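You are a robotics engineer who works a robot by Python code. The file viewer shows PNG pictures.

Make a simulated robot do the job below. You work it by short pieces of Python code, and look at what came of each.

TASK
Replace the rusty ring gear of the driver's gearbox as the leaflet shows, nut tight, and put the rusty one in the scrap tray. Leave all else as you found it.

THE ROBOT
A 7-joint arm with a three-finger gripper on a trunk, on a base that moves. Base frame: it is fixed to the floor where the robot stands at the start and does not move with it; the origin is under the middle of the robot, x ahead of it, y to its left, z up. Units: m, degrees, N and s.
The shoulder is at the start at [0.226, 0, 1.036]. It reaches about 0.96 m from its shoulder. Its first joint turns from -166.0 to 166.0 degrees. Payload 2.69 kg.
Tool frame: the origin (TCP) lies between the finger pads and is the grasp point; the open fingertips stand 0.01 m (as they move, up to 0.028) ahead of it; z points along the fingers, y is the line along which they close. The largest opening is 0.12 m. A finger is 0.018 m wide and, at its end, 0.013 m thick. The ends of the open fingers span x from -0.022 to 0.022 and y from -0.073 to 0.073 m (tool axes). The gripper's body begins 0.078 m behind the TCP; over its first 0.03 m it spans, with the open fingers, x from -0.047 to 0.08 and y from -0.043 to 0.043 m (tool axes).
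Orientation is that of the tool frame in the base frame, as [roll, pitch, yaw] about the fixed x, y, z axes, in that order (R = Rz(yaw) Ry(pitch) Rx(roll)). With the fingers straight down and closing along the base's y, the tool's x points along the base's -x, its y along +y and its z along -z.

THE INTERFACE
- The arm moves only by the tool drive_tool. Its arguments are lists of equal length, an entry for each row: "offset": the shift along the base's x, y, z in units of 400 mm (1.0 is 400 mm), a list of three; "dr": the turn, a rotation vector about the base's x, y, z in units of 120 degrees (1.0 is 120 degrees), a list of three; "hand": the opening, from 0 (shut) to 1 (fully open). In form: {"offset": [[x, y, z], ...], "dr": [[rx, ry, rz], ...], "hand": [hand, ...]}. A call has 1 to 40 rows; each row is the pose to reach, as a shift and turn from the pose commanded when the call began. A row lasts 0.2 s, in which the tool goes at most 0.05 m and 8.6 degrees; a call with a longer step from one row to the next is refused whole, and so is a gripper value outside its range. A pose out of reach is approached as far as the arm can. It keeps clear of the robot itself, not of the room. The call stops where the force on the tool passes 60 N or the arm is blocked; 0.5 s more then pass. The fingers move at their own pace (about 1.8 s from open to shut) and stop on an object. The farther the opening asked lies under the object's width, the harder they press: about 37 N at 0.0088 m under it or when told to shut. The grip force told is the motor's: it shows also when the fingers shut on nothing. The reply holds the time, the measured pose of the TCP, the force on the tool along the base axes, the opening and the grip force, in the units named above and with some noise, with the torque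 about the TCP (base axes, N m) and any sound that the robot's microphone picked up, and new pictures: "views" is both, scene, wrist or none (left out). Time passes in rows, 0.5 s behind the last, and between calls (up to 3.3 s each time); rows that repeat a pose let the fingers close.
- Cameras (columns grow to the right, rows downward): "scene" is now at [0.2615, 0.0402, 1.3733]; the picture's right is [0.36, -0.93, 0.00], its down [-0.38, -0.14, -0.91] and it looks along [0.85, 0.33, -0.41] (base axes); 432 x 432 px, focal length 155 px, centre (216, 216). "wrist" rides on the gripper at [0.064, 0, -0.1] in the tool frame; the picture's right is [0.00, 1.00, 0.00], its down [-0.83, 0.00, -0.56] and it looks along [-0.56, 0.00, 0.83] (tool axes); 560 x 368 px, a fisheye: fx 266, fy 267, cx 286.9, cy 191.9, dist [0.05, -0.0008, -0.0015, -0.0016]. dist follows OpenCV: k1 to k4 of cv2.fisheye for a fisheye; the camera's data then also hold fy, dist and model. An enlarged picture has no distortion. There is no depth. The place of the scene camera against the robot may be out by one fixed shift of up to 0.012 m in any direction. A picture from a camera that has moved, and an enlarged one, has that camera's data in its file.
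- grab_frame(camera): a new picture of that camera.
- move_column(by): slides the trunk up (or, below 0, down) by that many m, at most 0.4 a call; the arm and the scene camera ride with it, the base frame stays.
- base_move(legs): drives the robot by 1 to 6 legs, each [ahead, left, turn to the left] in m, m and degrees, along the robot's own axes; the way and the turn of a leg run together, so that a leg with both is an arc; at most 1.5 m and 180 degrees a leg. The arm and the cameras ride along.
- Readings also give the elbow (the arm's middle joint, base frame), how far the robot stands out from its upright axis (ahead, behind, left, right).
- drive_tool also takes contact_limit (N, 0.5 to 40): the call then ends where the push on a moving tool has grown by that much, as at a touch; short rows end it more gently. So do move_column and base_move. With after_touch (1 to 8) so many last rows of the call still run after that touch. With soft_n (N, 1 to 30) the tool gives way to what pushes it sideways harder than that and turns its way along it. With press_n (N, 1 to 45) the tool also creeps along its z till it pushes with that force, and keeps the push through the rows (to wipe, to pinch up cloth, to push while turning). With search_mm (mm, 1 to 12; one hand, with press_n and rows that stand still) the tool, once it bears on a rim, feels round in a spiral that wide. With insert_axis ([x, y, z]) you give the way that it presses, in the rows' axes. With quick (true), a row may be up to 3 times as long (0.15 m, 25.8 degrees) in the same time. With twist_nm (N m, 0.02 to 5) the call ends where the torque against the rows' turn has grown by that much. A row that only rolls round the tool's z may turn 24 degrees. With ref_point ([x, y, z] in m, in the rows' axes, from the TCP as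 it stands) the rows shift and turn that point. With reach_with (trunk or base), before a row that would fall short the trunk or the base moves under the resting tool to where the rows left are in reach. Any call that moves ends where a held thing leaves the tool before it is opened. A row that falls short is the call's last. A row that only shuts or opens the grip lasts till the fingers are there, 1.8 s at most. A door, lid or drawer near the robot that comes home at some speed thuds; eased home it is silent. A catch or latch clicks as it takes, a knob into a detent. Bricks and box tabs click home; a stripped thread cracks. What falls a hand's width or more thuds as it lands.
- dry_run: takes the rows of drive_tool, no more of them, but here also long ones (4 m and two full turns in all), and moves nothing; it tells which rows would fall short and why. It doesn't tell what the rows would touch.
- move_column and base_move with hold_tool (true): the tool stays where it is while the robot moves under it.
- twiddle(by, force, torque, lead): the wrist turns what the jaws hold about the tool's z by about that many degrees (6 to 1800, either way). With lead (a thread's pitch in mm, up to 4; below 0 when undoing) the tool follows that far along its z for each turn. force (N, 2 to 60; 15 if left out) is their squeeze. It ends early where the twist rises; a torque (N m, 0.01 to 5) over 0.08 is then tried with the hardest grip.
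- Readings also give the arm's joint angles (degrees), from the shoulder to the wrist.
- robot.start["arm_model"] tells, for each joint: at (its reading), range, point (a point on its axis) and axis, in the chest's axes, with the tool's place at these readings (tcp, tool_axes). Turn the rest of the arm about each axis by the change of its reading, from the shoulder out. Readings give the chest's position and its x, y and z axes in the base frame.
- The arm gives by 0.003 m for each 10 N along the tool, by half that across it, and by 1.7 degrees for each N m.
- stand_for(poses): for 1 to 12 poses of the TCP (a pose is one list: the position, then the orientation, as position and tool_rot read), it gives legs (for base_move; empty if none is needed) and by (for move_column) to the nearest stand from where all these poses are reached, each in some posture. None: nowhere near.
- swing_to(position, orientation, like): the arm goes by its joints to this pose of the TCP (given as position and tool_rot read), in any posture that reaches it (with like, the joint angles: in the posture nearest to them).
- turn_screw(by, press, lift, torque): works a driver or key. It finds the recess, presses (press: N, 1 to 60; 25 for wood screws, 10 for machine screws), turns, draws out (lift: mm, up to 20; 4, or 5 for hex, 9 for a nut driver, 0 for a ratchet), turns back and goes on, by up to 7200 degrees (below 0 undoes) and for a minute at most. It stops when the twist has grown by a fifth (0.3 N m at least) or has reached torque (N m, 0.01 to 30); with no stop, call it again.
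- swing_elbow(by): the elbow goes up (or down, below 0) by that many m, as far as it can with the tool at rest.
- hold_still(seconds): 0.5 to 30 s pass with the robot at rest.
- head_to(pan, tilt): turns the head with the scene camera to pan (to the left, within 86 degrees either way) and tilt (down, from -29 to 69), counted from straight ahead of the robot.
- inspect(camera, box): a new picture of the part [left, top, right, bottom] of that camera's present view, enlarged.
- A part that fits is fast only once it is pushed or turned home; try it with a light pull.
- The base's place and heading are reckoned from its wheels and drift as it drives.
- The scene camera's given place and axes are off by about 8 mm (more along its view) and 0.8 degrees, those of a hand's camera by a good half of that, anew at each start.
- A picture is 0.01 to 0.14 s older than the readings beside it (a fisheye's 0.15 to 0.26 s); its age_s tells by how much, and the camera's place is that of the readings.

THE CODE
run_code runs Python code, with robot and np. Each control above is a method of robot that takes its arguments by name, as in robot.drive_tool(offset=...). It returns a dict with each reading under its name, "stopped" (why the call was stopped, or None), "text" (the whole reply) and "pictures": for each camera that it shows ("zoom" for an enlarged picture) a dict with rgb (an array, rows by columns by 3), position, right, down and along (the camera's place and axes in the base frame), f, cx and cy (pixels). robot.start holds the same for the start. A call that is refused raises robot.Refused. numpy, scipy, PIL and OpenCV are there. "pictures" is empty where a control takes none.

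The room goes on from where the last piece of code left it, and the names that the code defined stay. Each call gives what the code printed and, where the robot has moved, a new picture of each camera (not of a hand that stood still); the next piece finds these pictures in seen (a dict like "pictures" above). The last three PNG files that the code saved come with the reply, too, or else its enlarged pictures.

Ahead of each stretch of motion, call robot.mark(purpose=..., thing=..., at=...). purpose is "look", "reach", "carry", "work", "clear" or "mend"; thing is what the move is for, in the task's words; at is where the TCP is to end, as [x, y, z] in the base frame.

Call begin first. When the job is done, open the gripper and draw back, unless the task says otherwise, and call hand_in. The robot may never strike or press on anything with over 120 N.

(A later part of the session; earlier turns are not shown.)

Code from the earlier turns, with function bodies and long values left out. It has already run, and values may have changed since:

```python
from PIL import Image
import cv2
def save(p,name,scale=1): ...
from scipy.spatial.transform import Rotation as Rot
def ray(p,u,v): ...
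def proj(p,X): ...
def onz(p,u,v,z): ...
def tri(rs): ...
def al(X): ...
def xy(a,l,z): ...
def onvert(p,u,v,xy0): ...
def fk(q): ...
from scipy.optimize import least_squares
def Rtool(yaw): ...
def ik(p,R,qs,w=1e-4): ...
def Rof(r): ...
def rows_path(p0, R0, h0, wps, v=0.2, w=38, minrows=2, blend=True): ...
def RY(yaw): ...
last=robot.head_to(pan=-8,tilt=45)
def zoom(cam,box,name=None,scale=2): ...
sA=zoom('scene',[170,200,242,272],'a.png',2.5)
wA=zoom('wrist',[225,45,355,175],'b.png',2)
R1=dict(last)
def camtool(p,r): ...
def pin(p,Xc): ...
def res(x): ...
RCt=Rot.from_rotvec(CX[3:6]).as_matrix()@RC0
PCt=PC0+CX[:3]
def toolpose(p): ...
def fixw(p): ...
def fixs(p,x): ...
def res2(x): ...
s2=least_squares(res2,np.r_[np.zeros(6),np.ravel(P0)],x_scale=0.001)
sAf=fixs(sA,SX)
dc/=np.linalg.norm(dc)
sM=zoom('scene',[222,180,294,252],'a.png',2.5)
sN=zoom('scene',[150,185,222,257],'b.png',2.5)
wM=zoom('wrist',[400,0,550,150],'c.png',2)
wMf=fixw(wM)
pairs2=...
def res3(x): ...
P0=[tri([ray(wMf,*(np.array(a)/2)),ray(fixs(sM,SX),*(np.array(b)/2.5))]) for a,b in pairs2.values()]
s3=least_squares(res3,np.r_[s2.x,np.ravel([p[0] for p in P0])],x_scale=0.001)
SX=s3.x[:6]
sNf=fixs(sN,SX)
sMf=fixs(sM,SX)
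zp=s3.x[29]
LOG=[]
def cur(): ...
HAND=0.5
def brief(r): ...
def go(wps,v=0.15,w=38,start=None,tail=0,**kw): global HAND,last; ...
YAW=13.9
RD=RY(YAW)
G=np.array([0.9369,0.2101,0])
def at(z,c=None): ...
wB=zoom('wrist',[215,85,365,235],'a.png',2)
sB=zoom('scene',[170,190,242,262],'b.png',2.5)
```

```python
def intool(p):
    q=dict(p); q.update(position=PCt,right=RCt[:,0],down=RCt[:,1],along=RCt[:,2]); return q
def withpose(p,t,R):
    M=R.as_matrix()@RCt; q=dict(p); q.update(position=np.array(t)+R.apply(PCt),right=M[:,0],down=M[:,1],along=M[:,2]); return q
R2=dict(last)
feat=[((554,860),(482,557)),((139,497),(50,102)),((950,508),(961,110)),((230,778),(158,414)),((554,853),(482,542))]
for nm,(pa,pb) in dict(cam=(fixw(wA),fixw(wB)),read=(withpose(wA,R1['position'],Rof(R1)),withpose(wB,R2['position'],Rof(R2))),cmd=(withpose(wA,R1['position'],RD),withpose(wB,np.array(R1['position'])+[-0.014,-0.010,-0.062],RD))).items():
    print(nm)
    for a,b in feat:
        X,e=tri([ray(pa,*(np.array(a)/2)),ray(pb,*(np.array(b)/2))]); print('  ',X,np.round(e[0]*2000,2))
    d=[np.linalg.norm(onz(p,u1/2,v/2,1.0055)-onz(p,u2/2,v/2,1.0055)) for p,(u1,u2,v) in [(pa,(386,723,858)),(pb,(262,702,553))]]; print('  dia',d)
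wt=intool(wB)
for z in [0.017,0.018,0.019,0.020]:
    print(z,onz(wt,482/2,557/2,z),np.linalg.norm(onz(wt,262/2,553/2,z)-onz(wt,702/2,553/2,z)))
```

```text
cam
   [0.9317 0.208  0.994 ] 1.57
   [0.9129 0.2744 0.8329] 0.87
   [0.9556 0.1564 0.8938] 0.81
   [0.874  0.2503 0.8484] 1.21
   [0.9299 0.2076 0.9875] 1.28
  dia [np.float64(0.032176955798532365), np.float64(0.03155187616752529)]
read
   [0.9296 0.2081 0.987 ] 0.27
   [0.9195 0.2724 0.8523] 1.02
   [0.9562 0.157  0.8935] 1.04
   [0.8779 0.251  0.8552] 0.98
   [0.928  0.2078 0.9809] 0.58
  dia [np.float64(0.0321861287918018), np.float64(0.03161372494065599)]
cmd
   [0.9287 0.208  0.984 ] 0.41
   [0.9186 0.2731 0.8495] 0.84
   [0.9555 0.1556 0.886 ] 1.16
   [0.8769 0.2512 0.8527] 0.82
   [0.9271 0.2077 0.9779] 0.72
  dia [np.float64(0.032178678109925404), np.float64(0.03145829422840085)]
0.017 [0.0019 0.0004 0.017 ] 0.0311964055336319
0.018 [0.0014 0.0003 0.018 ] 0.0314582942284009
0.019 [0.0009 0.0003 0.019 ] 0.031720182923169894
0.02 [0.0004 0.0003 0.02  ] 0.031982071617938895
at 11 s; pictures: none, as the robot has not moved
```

```python
def crop(p,box,name,scale,pts=None):
    a=np.asarray(p['rgb']).astype(np.uint8); x0,y0,x1,y1=box
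    im=cv2.resize(a[y0:y1,x0:x1],None,fx=scale,fy=scale,interpolation=cv2.INTER_CUBIC)
    if pts is not None:
        for u,v in pts:
            cv2.circle(im,(int(round((u-x0)*scale*16)),int(round((v-y0)*scale*16))),20,(0,255,255),-1,cv2.LINE_AA,4)
    Image.fromarray(im).save(name)
def circ(c,r,n=48,R=None):
    th=np.linspace(0,2*np.pi,n,endpoint=False); d=np.c_[r*np.cos(th),r*np.sin(th),0*th]
    if R is not None: d=R.apply(d)
    return np.array(c)+d
def tips(w,z): return np.array([[se*0.0088+xo,sy*w/2,z] for sy,xo in [(-1,0),(1,0.0129),(1,-0.0129)] for se in (1,-1)])
sBf=fixs(sB,SX)
tR=np.array(R2['position']); 
crop(sB,(110,110,300,270),'a.png',6,np.r_[proj(sBf,tR+RD.apply(tips(0.0511,0.0265))),proj(sBf,circ(at(1.0055),0.0162))])
crop(wB,(0,60,560,460),'b.png',2,np.r_[proj(wt,tips(0.0511,0.0265)),proj(wt,circ([0.0009,0.0003,0.019],0.016))])
print(sA['position'],sB['position'],sA['along'],sB['along'])
```

```text
[0.6273 0.1409 1.3342] [0.6273 0.1409 1.3331] [ 0.7044  0.0755 -0.7058] [ 0.7043  0.0754 -0.7059]
at 11 s; pictures: a.png, b.png
```

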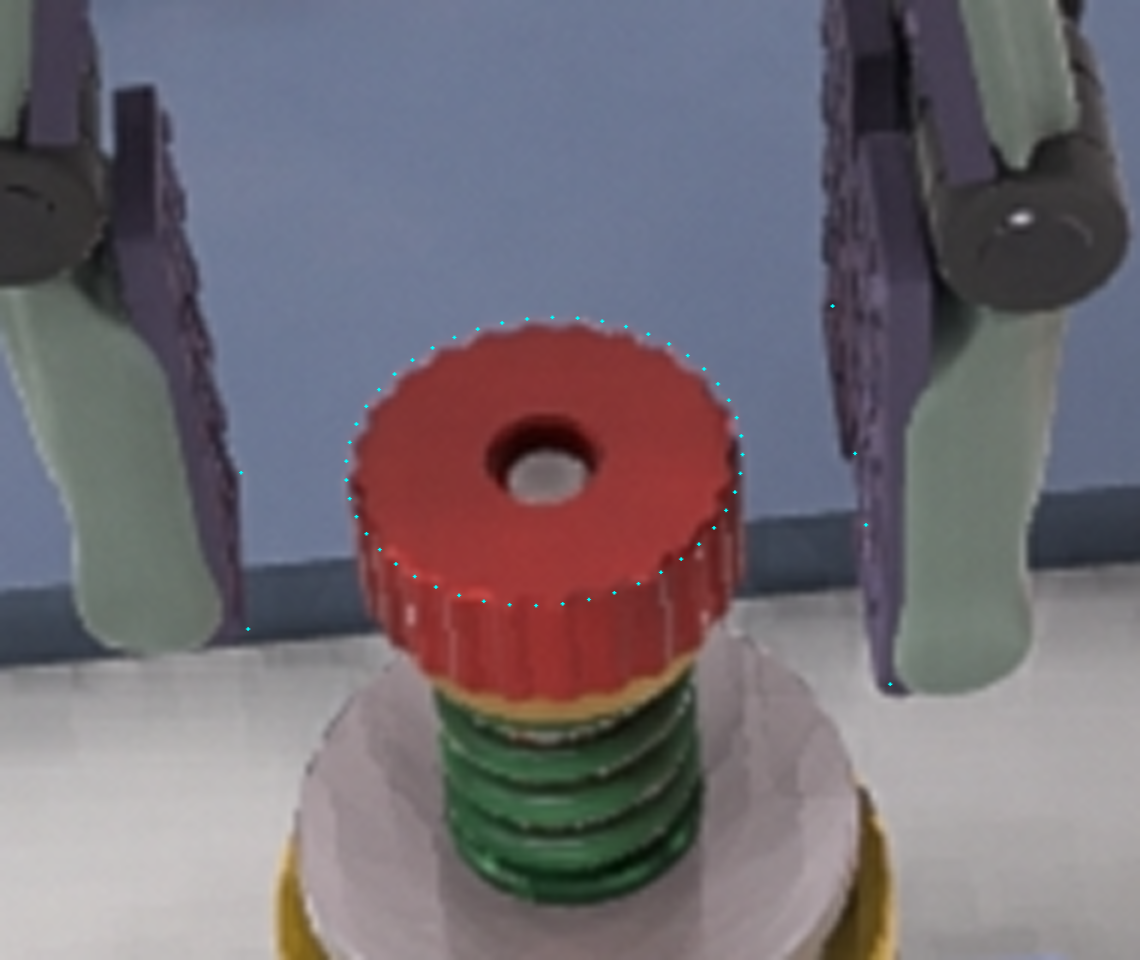

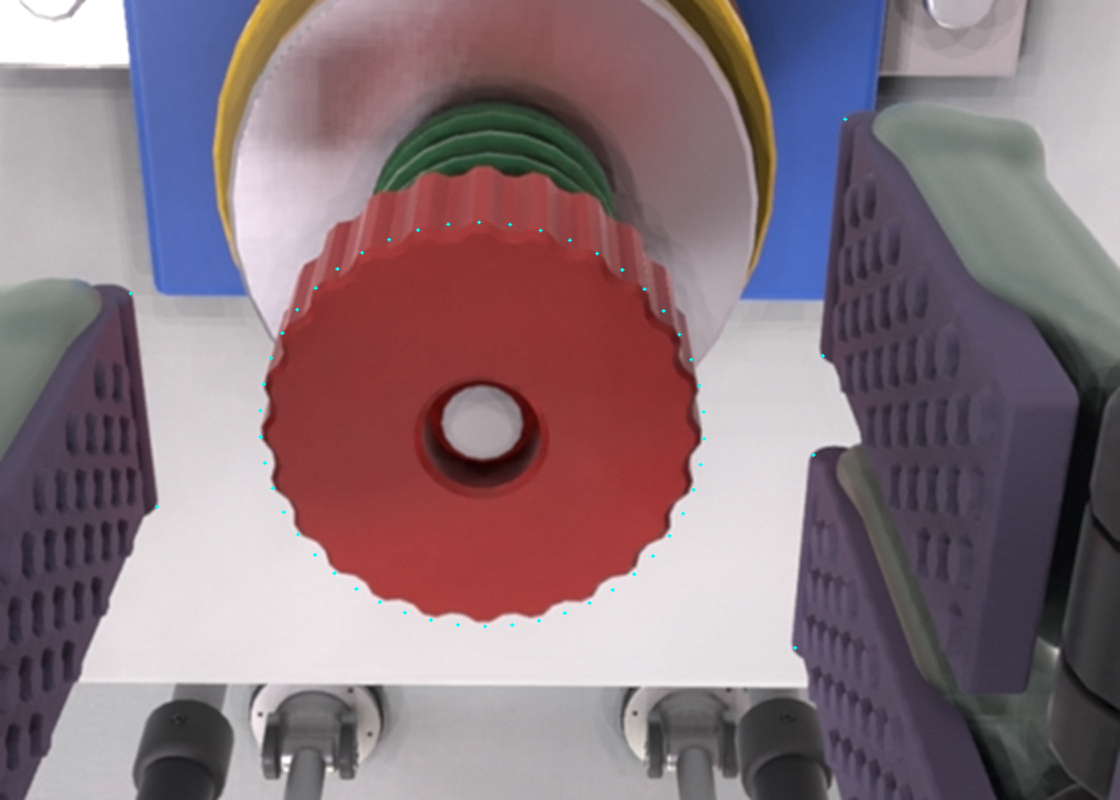

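```python
def rel(wps,v=0.1,w=38,tail=0,**kw):
    # wps: (shift from the commanded pose, yaw change, hand)
    return go([(np.array(d,float),Rot.from_euler('z',y,degrees=True),h) for d,y,h in wps],v=v,w=w,start=(np.zeros(3),Rot.identity()),tail=tail,**kw)
robot.mark(purpose='work',thing='unscrew the nut',at=[0.9375,0.2098,1.022])
rel([((0.0002,-0.0002,-0.002),0,0.32)])
last=robot.twiddle(by=-360,force=20,torque=1.0,lead=-1.25); print(last['text']); brief(last)
wC=zoom('wrist',[215,85,365,235],'a.png',2)
sC=zoom('scene',[170,190,242,262],'b.png',2.5)
```

```text
t 12.0 stop None | read [0.9381, 0.2106, 1.0218] [179.9, 0.0, 13.6] | cam [0.9364 0.2095 1.0228] [-179.95   -0.06   13.91] 
   F [-0.7, -0.7, 0.0] M [0.0, 0.01, 0.0] w 0.0384 ff 0.0 elbow [0.6843, 0.4593, 1.1942] q [-66.2, 113.8, 64.3, 122.1, 56.1, 96.9, -63.2]
    joints allow a turn about the tool's z of : [240.0, -30.0]
clock: 60.6
position: [0.9369, 0.2088, 1.0245]
tool_rot: [-180.0, -0.7, -167.7]
ft_force: [-0.3, 0.1, -0.3]
mean force: [0.19, 0.01, 0.03]
moment: [0.0, 0.0, 0.02]
width: 0.0462
finger_force: 0.0
joint angles: [-57.3, 98.6, 57.4, 121.9, 63.2, 112.1, 109.3]
elbow: [0.7384, 0.4749, 1.1116]
trunk travel left (down, up): [-0.616, -0.002]
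robot x, y, heading: [0.3809, 0.0904, 13.6]
stands out: [0.618, 0.306, 0.351, 0.306]
chest position: [0.5015, 0.1231, 1.0391]
chest axes: [[0.9702, 0.2422, -0.0001], [-0.2422, 0.9702, 0.0], [0.0001, 0.0, 1.0]]
head pan, tilt: [-7.9, 44.9]
fingers rolled: -360.0
strokes: 5
t 60.6 stop None | read [0.9369, 0.2088, 1.0245] [-180.0, -0.7, -167.7] | cam [0.9344 0.2097 1.0249] [ 179.95   -0.82 -167.36] 
   F [-0.3, 0.1, -0.3] M [0.0, 0.0, 0.02] w 0.0462 ff 0.0 elbow [0.7384, 0.4749, 1.1116] q [-57.3, 98.6, 57.4, 121.9, 63.2, 112.1, 109.3]
    mean force : [0.19, 0.01, 0.03]
    fingers rolled : -360.0
    strokes : 5
at 61 s; pictures: scene, wrist, a.png, b.png
```

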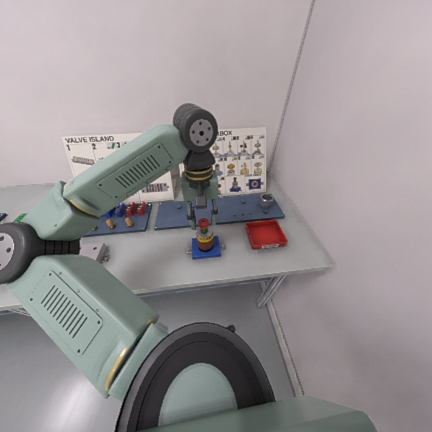

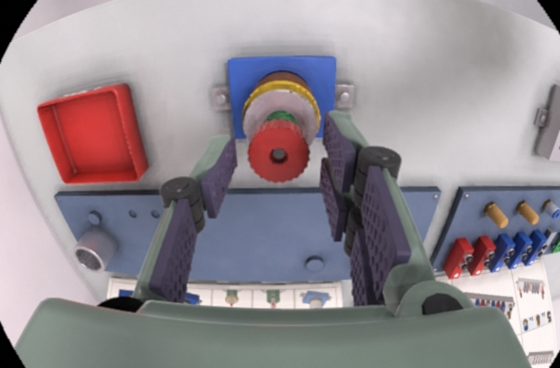

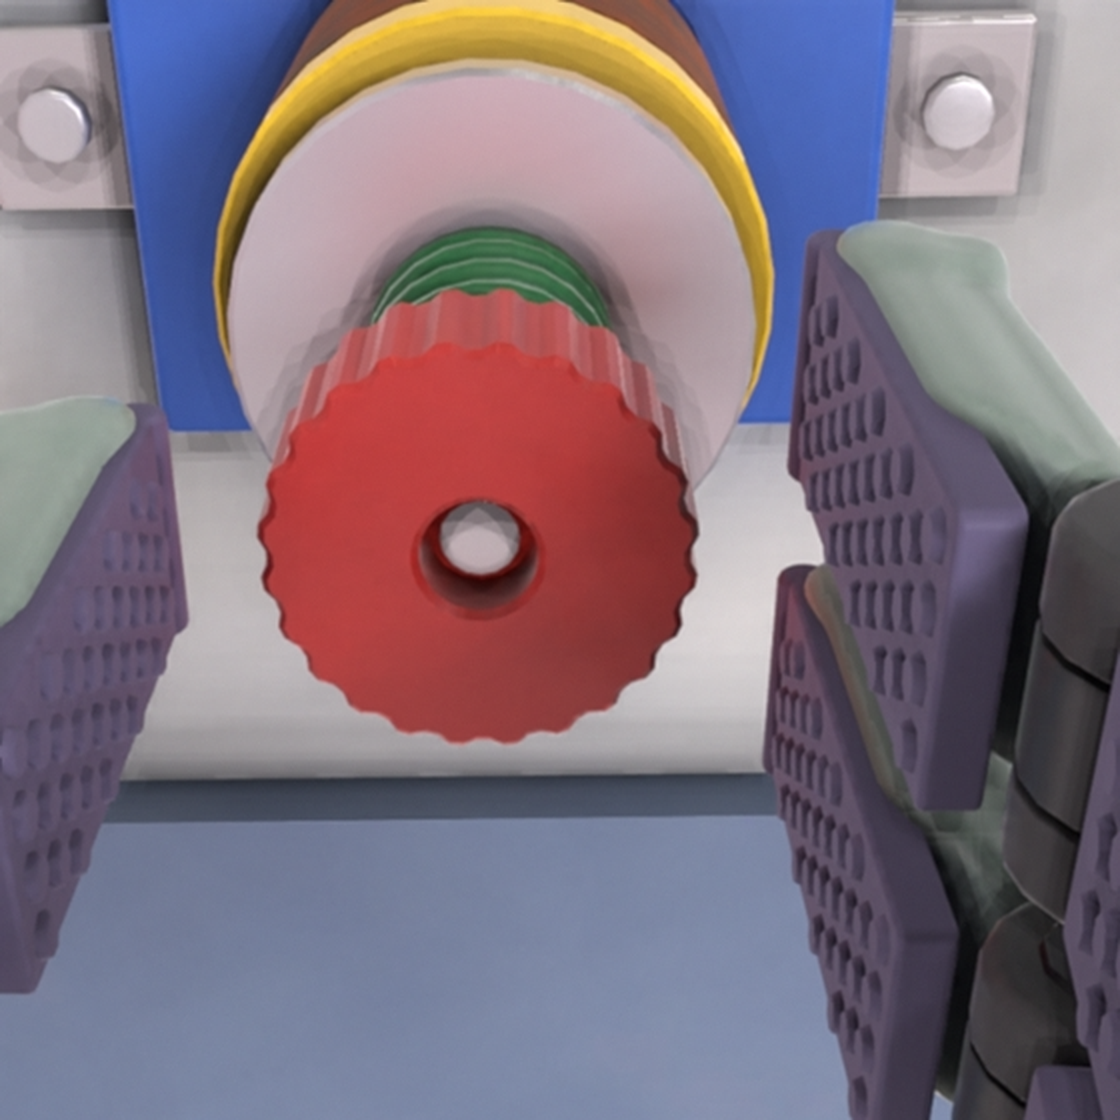

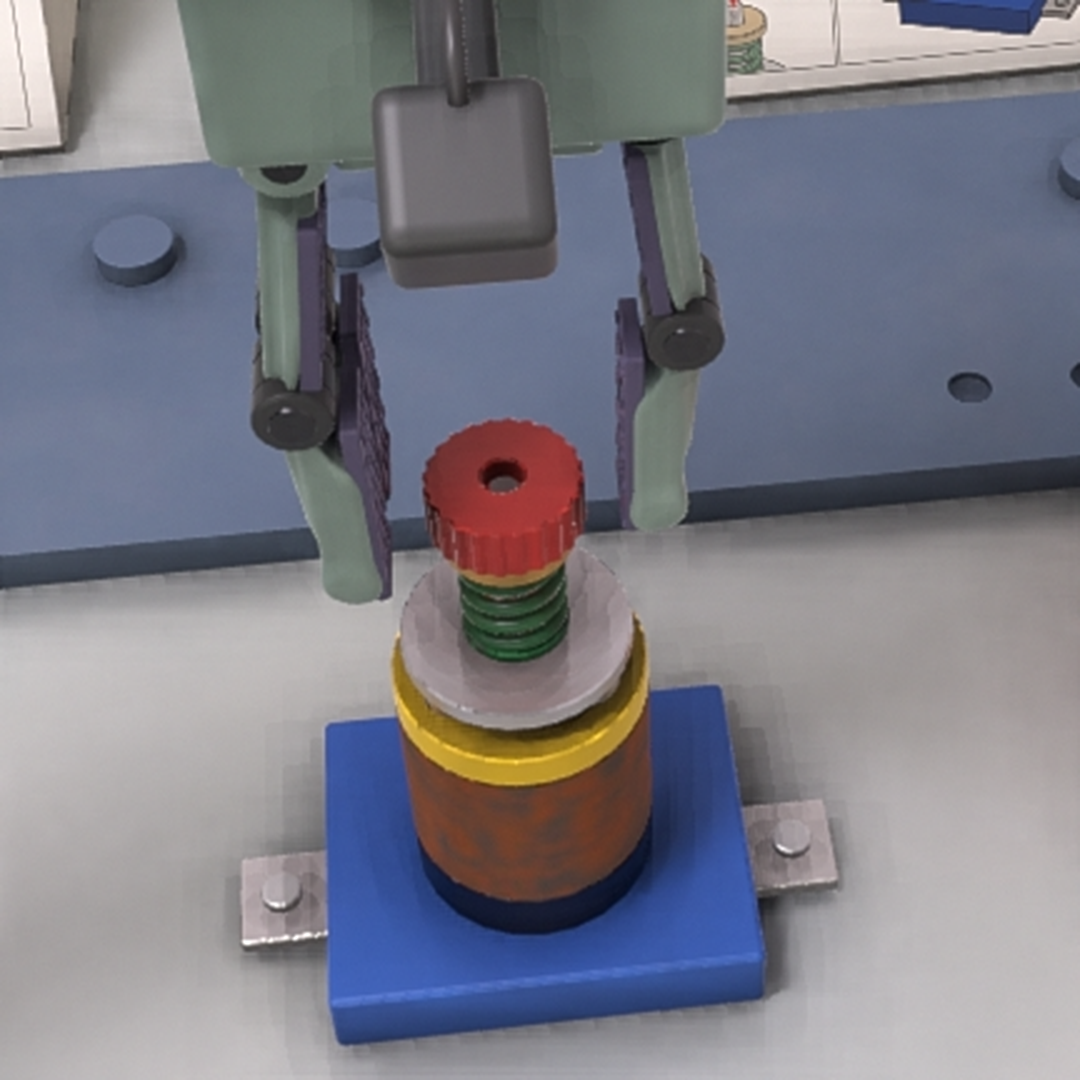

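```python
R3=dict(last)
def redtop(p,guess,zn=1.0055,name=None):
    pass
for nm,p,uv,ref in [('B',sB,(502,466),(280,882)),('C',sC,(503,476),(281,890))]:
    q=fixs(p,SX); print(nm,p['position'],onvert(q,uv[0]/2.5,uv[1]/2.5,G),onz(q,ref[0]/2.5,ref[1]/2.5,0.8701))
for nm,p,r_,a,b in [('B',wB,R2,(482,557),(482,542)),('C',wC,R3,(479,558),(479,538))]:
    q=withpose(p,r_['position'],Rof(r_)); X=onz(q,a[0]/2,a[1]/2,1.0055); print(nm,X,onvert(q,b[0]/2,b[1]/2,X), onz(intool(p),a[0]/2,a[1]/2,0.019))
X,e=tri([ray(withpose(wB,R2['position'],Rof(R2)),482/2,542/2),ray(withpose(wC,R3['position'],Rof(R3)),479/2,538/2)]);print('shaft top',X,e)
X,e=tri([ray(withpose(wB,R2['position'],Rof(R2)),50/2,102/2),ray(withpose(wC,R3['position'],Rof(R3)),958/2,112/2)]);print('bolt L',X,e)
X,e=tri([ray(withpose(wB,R2['position'],Rof(R2)),961/2,110/2),ray(withpose(wC,R3['position'],Rof(R3)),52/2,125/2)]);print('bolt R',X,e)
sD=zoom('scene',[185,208,221,244],'a.png',2.5)
```

```text
B [0.6273 0.1409 1.3331] [0.9369 0.21   1.0054] [0.9235 0.2695 0.8701]
C [0.6273 0.1409 1.3369] [0.9369 0.21   1.0063] [0.9238 0.2698 0.8701]
B [0.9386 0.2098 1.0055] [0.9386 0.2099 1.003 ] [0.0009 0.0003 0.019 ]
C [0.9358 0.2087 1.0055] [0.9358 0.2086 1.0021] [0.0008 0.0001 0.019 ]
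shaft top [0.937  0.2092 0.9995] [0.00043099040972046797, 0.00043099040972048624]
bolt L [0.9228 0.2699 0.8618] [0.0006921195613235426, 0.0006921195613235699]
bolt R [0.9513 0.1483 0.8623] [0.0006732929185576911, 0.0006732929185576614]
at 61 s; pictures: a.png
```

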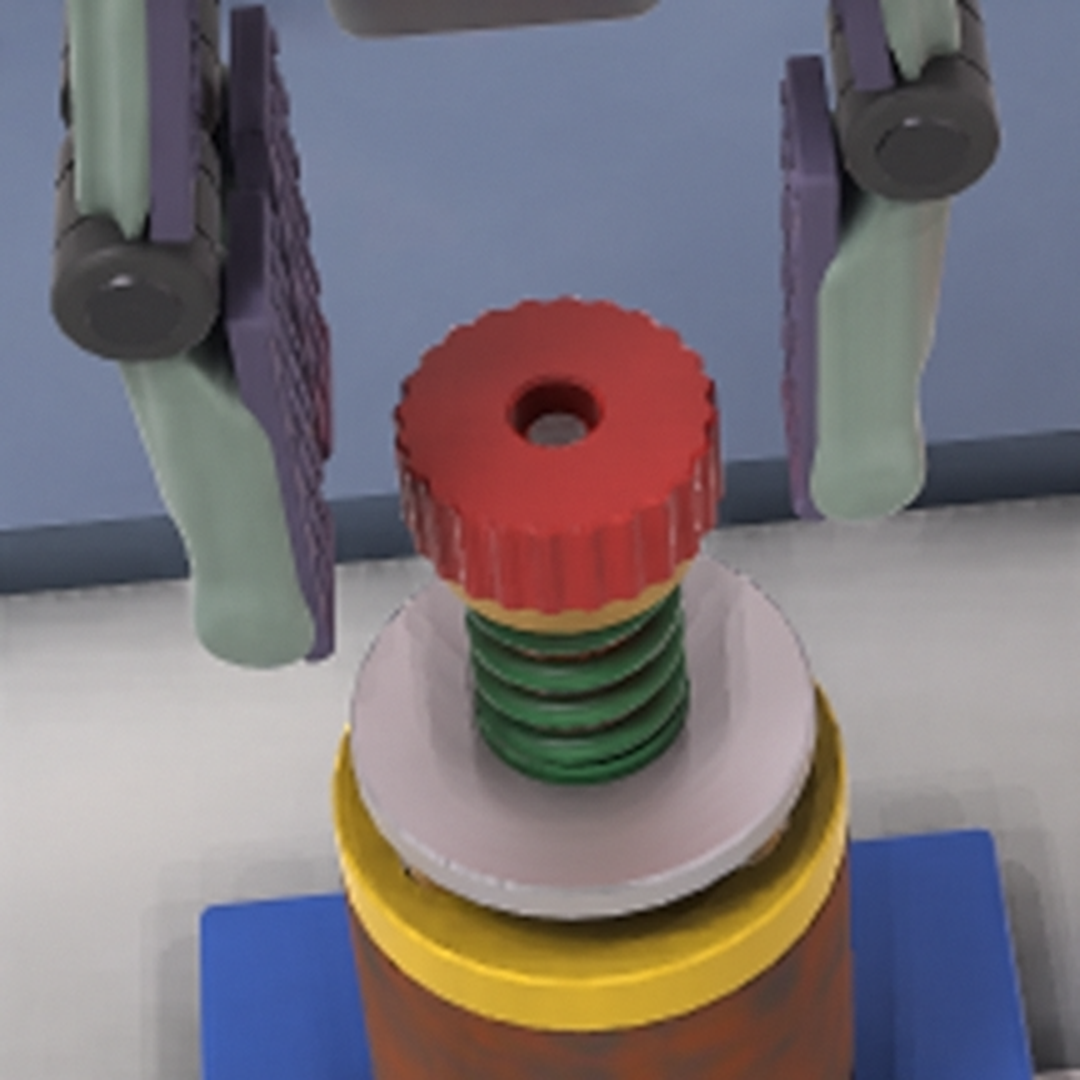

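```python
def pose():
    return np.array(last['position'],float),Rof(last)
def goto(wps,**kw): return go(wps,start=pose(),**kw)
G=np.array([0.9372,0.2096,0])
goto([(at(1.0225),RY(-167.7),0.34)])
last=robot.twiddle(by=-720,force=20,torque=1.0,lead=-1.1); brief(last)
wD=zoom('wrist',[215,85,365,235],'a.png',2)
sD=zoom('scene',[180,200,230,250],'b.png',2.5)
```

```text
t 61.6 stop None | read [0.9365, 0.2114, 1.0229] [-179.9, -0.2, -167.7] | cam [0.9352 0.2098 1.0227] [-179.92   -0.36 -167.44] 
   F [0.1, 0.3, 0.4] M [-0.01, 0.02, 0.01] w 0.0408 ff 0.1 elbow [0.7232, 0.4745, 1.1259] q [-59.5, 101.5, 58.9, 122.2, 62.2, 108.8, 111.1]
    joints allow a turn about the tool's z of : [60.0, -90.0]
t 126.0 stop None | read [0.9369, 0.2095, 1.0317] [-179.7, 0.4, -97.8] | cam [0.9339 0.2084 1.0328] [-179.82    0.13  -97.37] 
   F [-0.4, -0.8, 0.4] M [0.0, 0.01, -0.01] w 0.0447 ff 0.1 elbow [0.7052, 0.467, 1.1593] q [-62.4, 107.3, 60.3, 121.7, 59.2, 104.3, 43.9]
    mean force : [-0.04, -0.01, 0.13]
    fingers rolled : -430.0
    strokes : 7
at 126 s; pictures: scene, wrist, a.png, b.png
```

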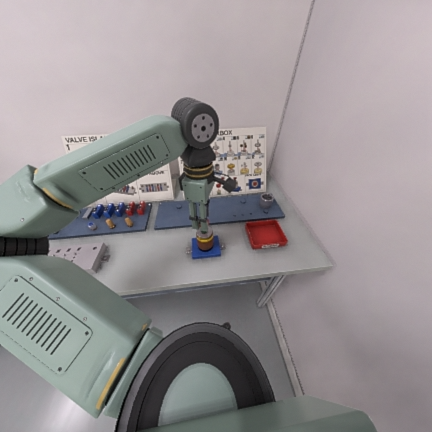

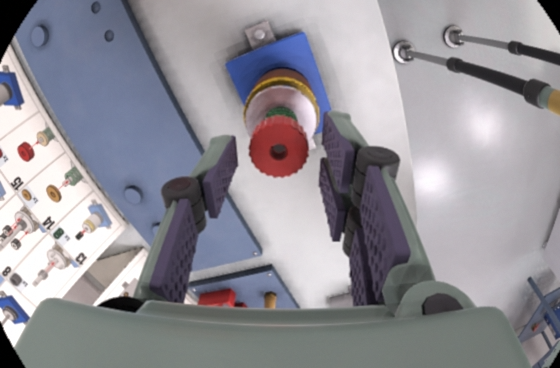

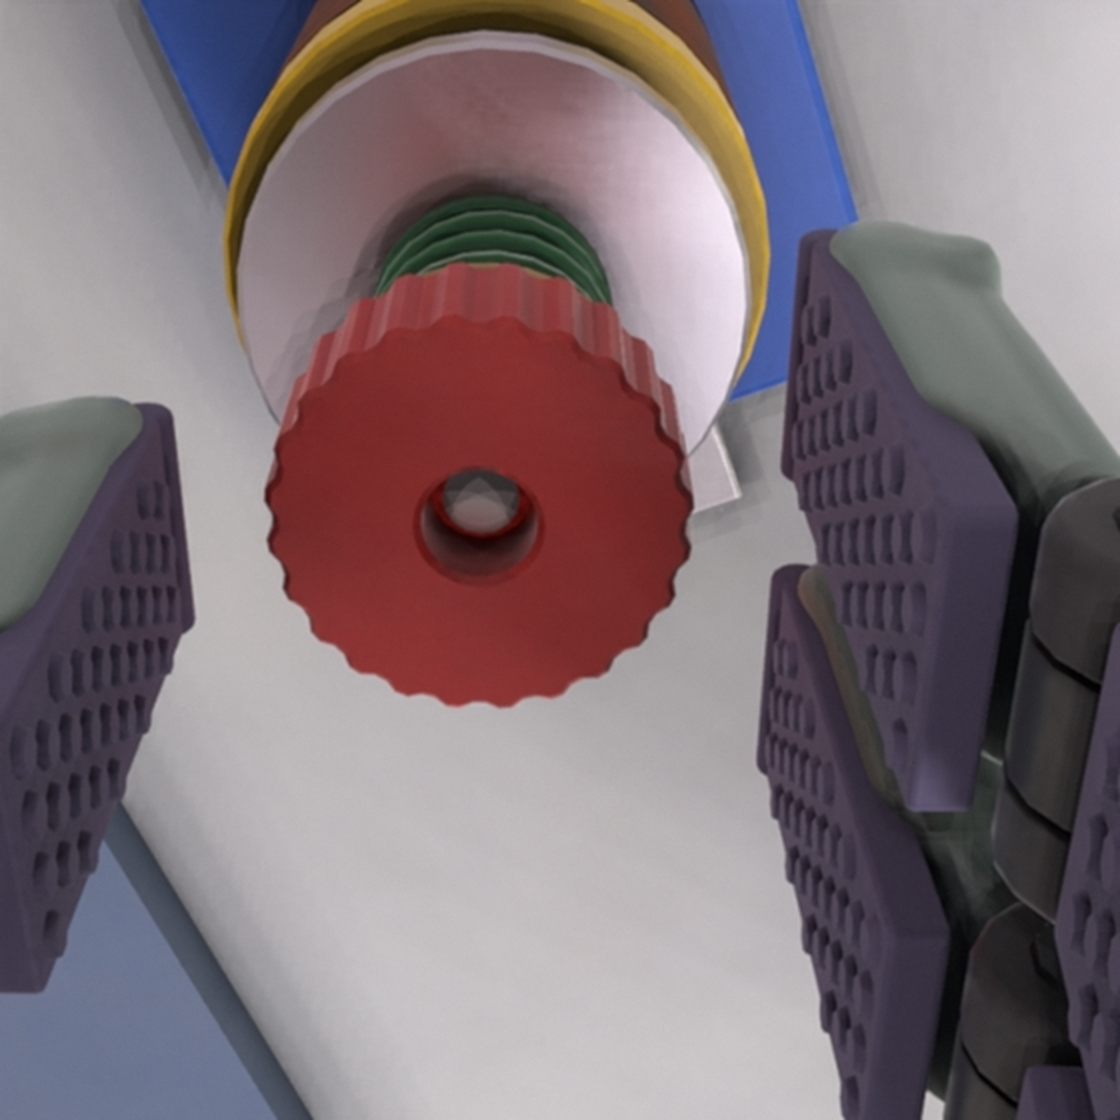

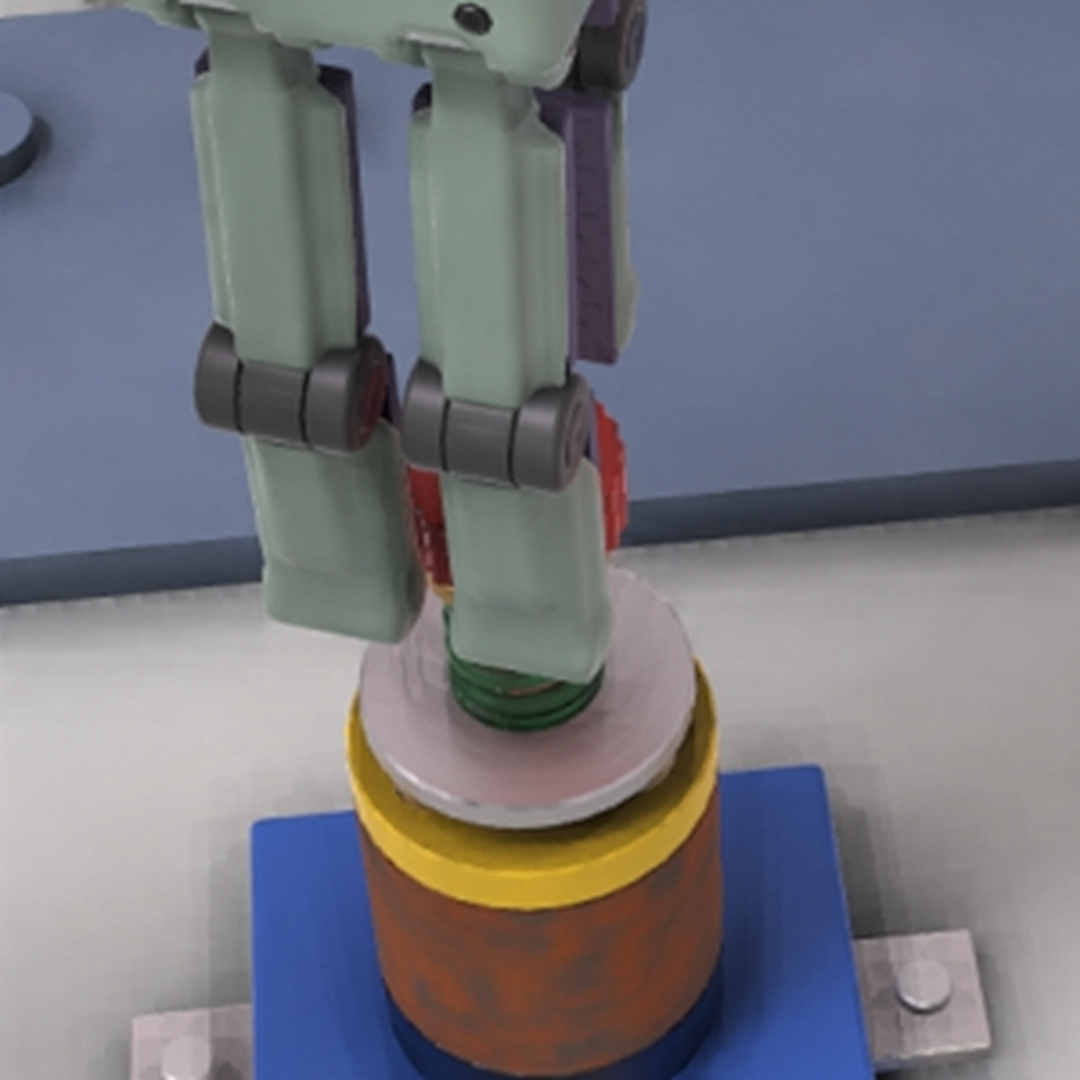

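```python
print(last['text'])
R4=dict(last)
q=withpose(wD,R4['position'],Rof(R4)); wt=intool(wD)
for z in [0.020,0.022,0.024,0.026]:
    print(z,onz(wt,479/2,526/2,z),np.linalg.norm(onz(wt,265/2,520/2,z)-onz(wt,694/2,520/2,z)))
X=onvert(q,479/2,526/2,G); print(X,onvert(q,479/2,500/2,X))
```

```text
clock: 126.0
position: [0.9369, 0.2095, 1.0317]
tool_rot: [-179.7, 0.4, -97.8]
ft_force: [-0.4, -0.8, 0.4]
mean force: [-0.04, -0.01, 0.13]
moment: [0.0, 0.01, -0.01]
width: 0.0447
finger_force: 0.1
joint angles: [-62.4, 107.3, 60.3, 121.7, 59.2, 104.3, 43.9]
elbow: [0.7052, 0.467, 1.1593]
trunk travel left (down, up): [-0.614, -0.001]
robot x, y, heading: [0.3809, 0.0904, 13.6]
stands out: [0.617, 0.306, 0.349, 0.306]
chest position: [0.5018, 0.1244, 1.0368]
chest axes: [[0.9702, 0.2422, 0.0], [-0.2422, 0.9702, 0.0], [0.0, 0.0, 1.0]]
head pan, tilt: [-7.9, 44.9]
fingers rolled: -430.0
strokes: 7
0.02 [0.0029 0.0001 0.02  ] 0.03084826236798092
0.022 [0.002 0.    0.022] 0.03135347111517856
0.024 [ 0.001 -0.     0.024] 0.031858679862376206
0.026 [ 0.0001 -0.0001  0.026 ] 0.03236388860957385
[0.9372 0.2096 1.0056] [0.9373 0.2096 1.0009]
at 126 s; pictures: none, as the robot has not moved
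```

```python
def roll(deg,step=16,hand=None,pre=None,post=None,**kw):
    # pure roll about the vertical (positive = anticlockwise from above), eased
    global last,HAND
    n=int(np.ceil(abs(deg)/step))+1; wt=np.ones(n); wt[0]=wt[-1]=0.5; s=np.cumsum(wt)/wt.sum()*deg
    ax=Rof(last).apply([0,0,-1.0]) if False else np.array([0,0,1.0])
    h=HAND if hand is None else hand
    rows=[([0,0,0],[0,0,0],h)] if h!=HAND else []
    rows+=[([0,0,0],(ax*a/120).tolist(),h) for a in s]
    last=robot.drive_tool(offset=[r[0] for r in rows],dr=[r[1] for r in rows],hand=[r[2] for r in rows],**kw); HAND=h; brief(last); return last
def grip(wd,n=2):
    global last,HAND
    HAND=max(wd,0)/0.12
    last=robot.drive_tool(offset=[[0,0,0]]*n,dr=[[0,0,0]]*n,hand=[HAND]*n); brief(last); return last
HAND=0.0447/0.12
G=np.array([0.9372,0.2093,0])
goto([(at(1.0245),RY(-185),0.345)])
grip(0.027)
wE=zoom('wrist',[215,85,365,235],'a.png',2)
```

```text
t 129.2 stop None | read [0.9368, 0.2103, 1.0249] [-180.0, -0.1, 175.3] | cam [0.9355 0.2111 1.0251] [-179.96   -0.18  175.69] 
   F [-0.2, 0.1, 0.3] M [0.0, 0.01, -0.02] w 0.0421 ff 0.0 elbow [0.7141, 0.4718, 1.1518] q [-61.7, 105.4, 60.5, 122.1, 60.3, 105.2, 130.1]
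    joints allow a turn about the tool's z of : [40.0, -70.0]
t 129.9 stop None | read [0.9368, 0.21, 1.0249] [-179.9, -0.1, 175.3] | cam [0.9355 0.2107 1.0251] [-179.94   -0.18  175.65] 
   F [-0.1, -0.8, 0.6] M [-0.01, -0.01, 0.0] w 0.0302 ff 10.7 elbow [0.7141, 0.4718, 1.1518] q [-61.6, 105.4, 60.5, 122.1, 60.3, 105.2, 130.1]
    mean force : [-0.04, -0.32, 0.1]
    joints allow a turn about the tool's z of : [40.0, -70.0]
at 130 s; pictures: scene, wrist, a.png
```

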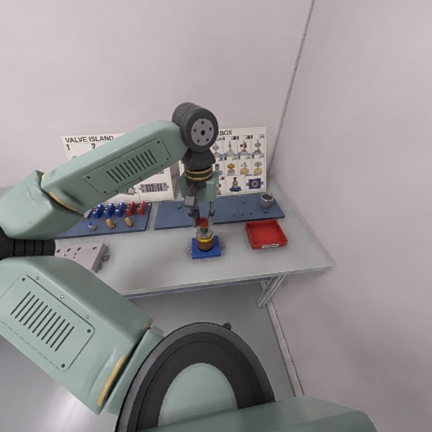

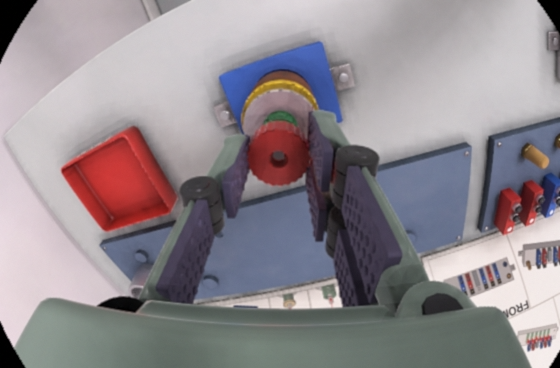

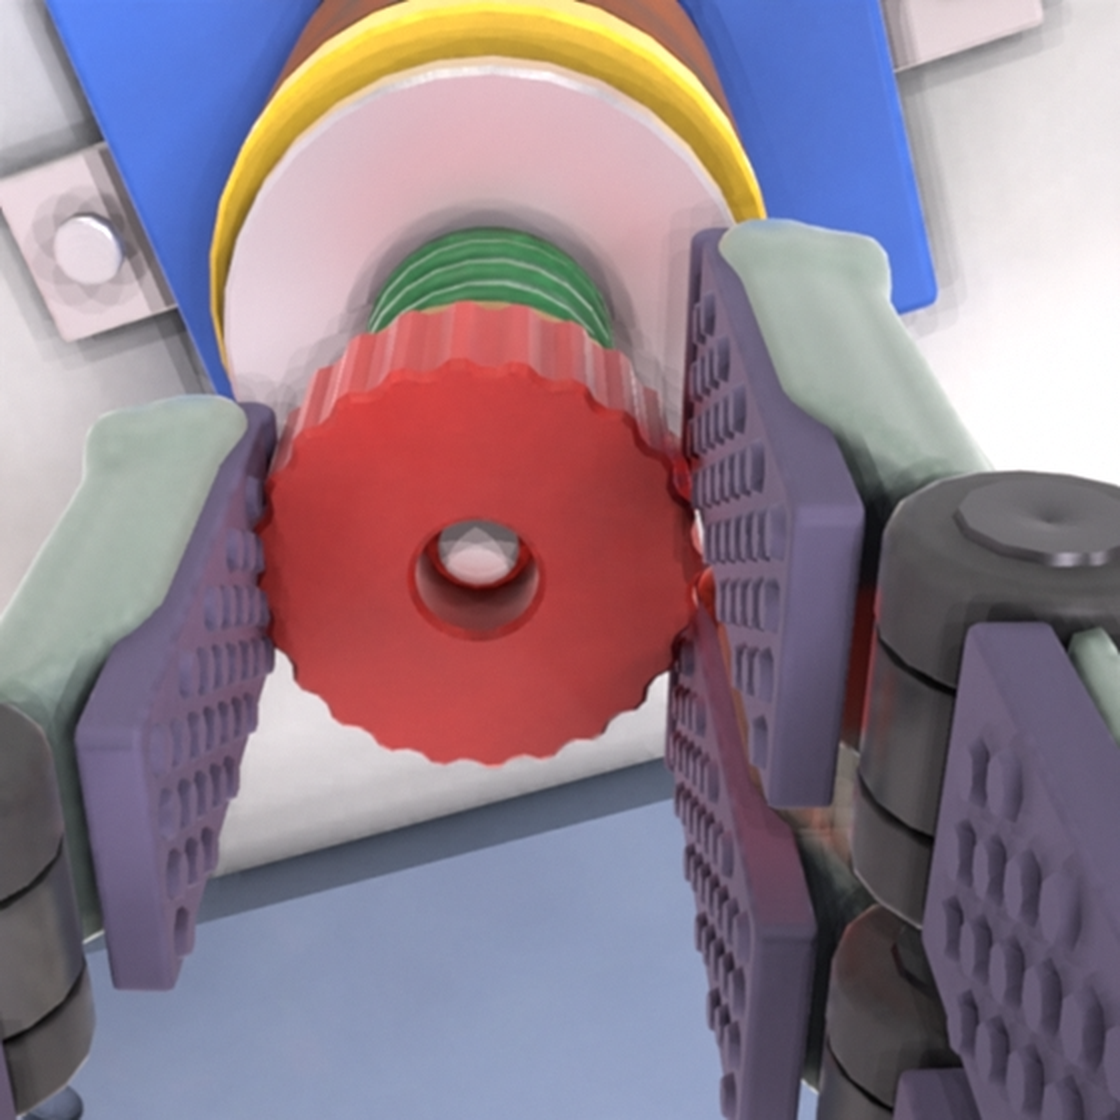

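```python
n=14
d=robot.dry_run(offset=[[0,0,0]]*n,dr=[[0,0,200/120*(i+1)/n] for i in range(n)],hand=[HAND]*n); print(d['text'])
if 'every row is in reach' in d['text']:
    roll(200,twist_nm=0.5)
    wE=zoom('wrist',[215,85,365,235],'a.png',2)
```

```text
every row is in reach
t 133.1 stop None | read [0.9367, 0.2099, 1.0254] [-179.9, -0.1, 15.4] | cam [0.9346 0.208  1.0249] [179.99  -0.27  15.61] 
   F [0.2, 1.1, 2.3] M [0.05, 0.0, -0.03] w 0.0298 ff 9.0 elbow [0.685, 0.4623, 1.1959] q [-66.4, 113.9, 64.2, 122.2, 56.1, 96.9, -64.8]
    joints allow a turn about the tool's z of : [240.0, -30.0]
at 133 s; pictures: scene, wrist, a.png
```

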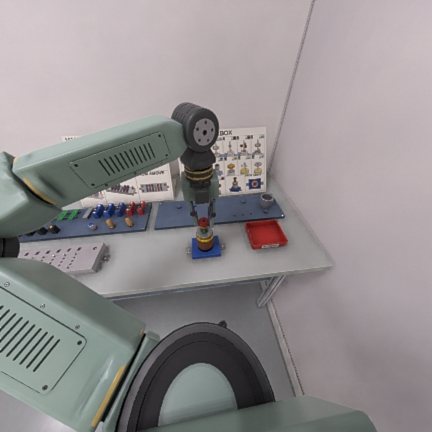

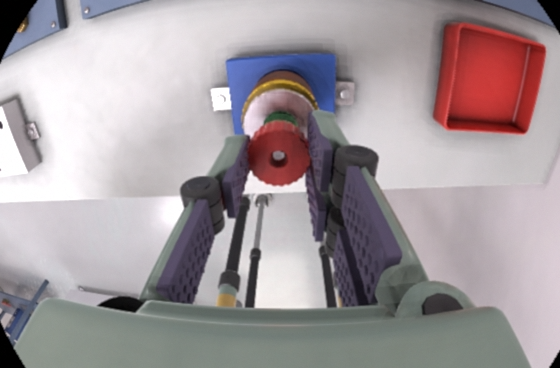

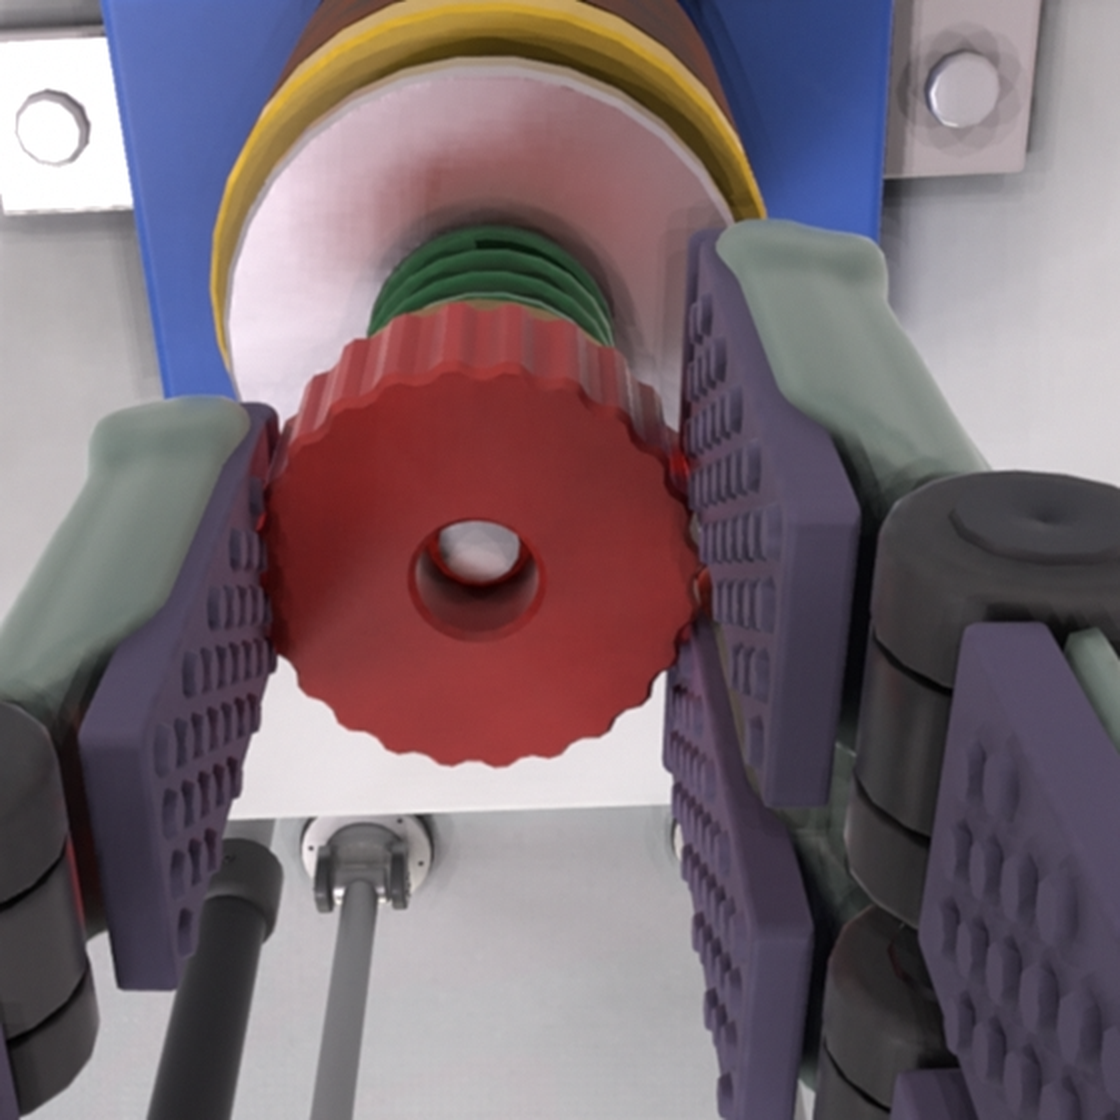

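```python
def ease(deg,step):
    n=int(np.ceil(abs(deg)/step))+1; wt=np.ones(n); wt[0]=wt[-1]=0.5; return np.cumsum(wt)/wt.sum()*deg
def stroke(deg,dz,wopen=0.041,wshut=0.0265,step=17,**kw):
    # let go, turn back by deg, grip, turn by deg (positive = anticlockwise from above)
    global last,HAND
    o=[0,0,dz/0.4]; ho=wopen/0.12; hs=wshut/0.12
    rows=[([0,0,0],0,ho),(o,-np.sign(deg)*6,ho)]
    rest=abs(deg)-6; n=int(np.ceil(rest/23))+1; wt=np.ones(n); wt[0]=0.7; wt[-1]=0.4
    rows+=[(o,-np.sign(deg)*(6+a),ho) for a in np.cumsum(wt)/wt.sum()*rest]
    rows+=[(o,-deg,hs)]+[(o,-deg+a,hs) for a in ease(deg,step)]
    last=robot.drive_tool(offset=[r[0] for r in rows],dr=[[0,0,r[1]/120] for r in rows],hand=[r[2] for r in rows],**kw); HAND=hs; brief(last); return last
TOT=990
for i in range(2):
    r=stroke(210,0.0007); TOT+=210
    if r['stopped'] or r['ft_force'][2]<1.0: break
wE=zoom('wrist',[215,85,365,235],'a.png',2)
sD=zoom('scene',[180,200,230,250],'b.png',2.5)
```

```text
t 140.1 stop None | read [0.9365, 0.2101, 1.0262] [-179.9, -0.4, 15.5] | cam [0.937  0.2105 1.0255] [-179.97   -0.5    15.77] 
   F [1.5, 2.0, 2.6] M [0.11, -0.05, -0.03] w 0.0304 ff 11.8 elbow [0.6887, 0.4635, 1.1928] q [-65.9, 112.9, 63.5, 122.2, 56.7, 98.1, -65.7]
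    joints allow a turn about the tool's z of : [240.0, -40.0]
t 147.3 stop None | read [0.9351, 0.2097, 1.0269] [-179.7, 0.1, 15.4] | cam [0.9351 0.2104 1.0271] [-179.67   -0.15   15.61] 
   F [-1.2, 4.9, 2.1] M [0.07, 0.04, -0.03] w 0.0304 ff 11.1 elbow [0.6799, 0.4581, 1.2015] q [-66.8, 115.3, 64.5, 121.9, 55.2, 96.3, -64.2]
    joints allow a turn about the tool's z of : [240.0, -30.0]
at 147 s; pictures: scene, wrist, a.png, b.png
```

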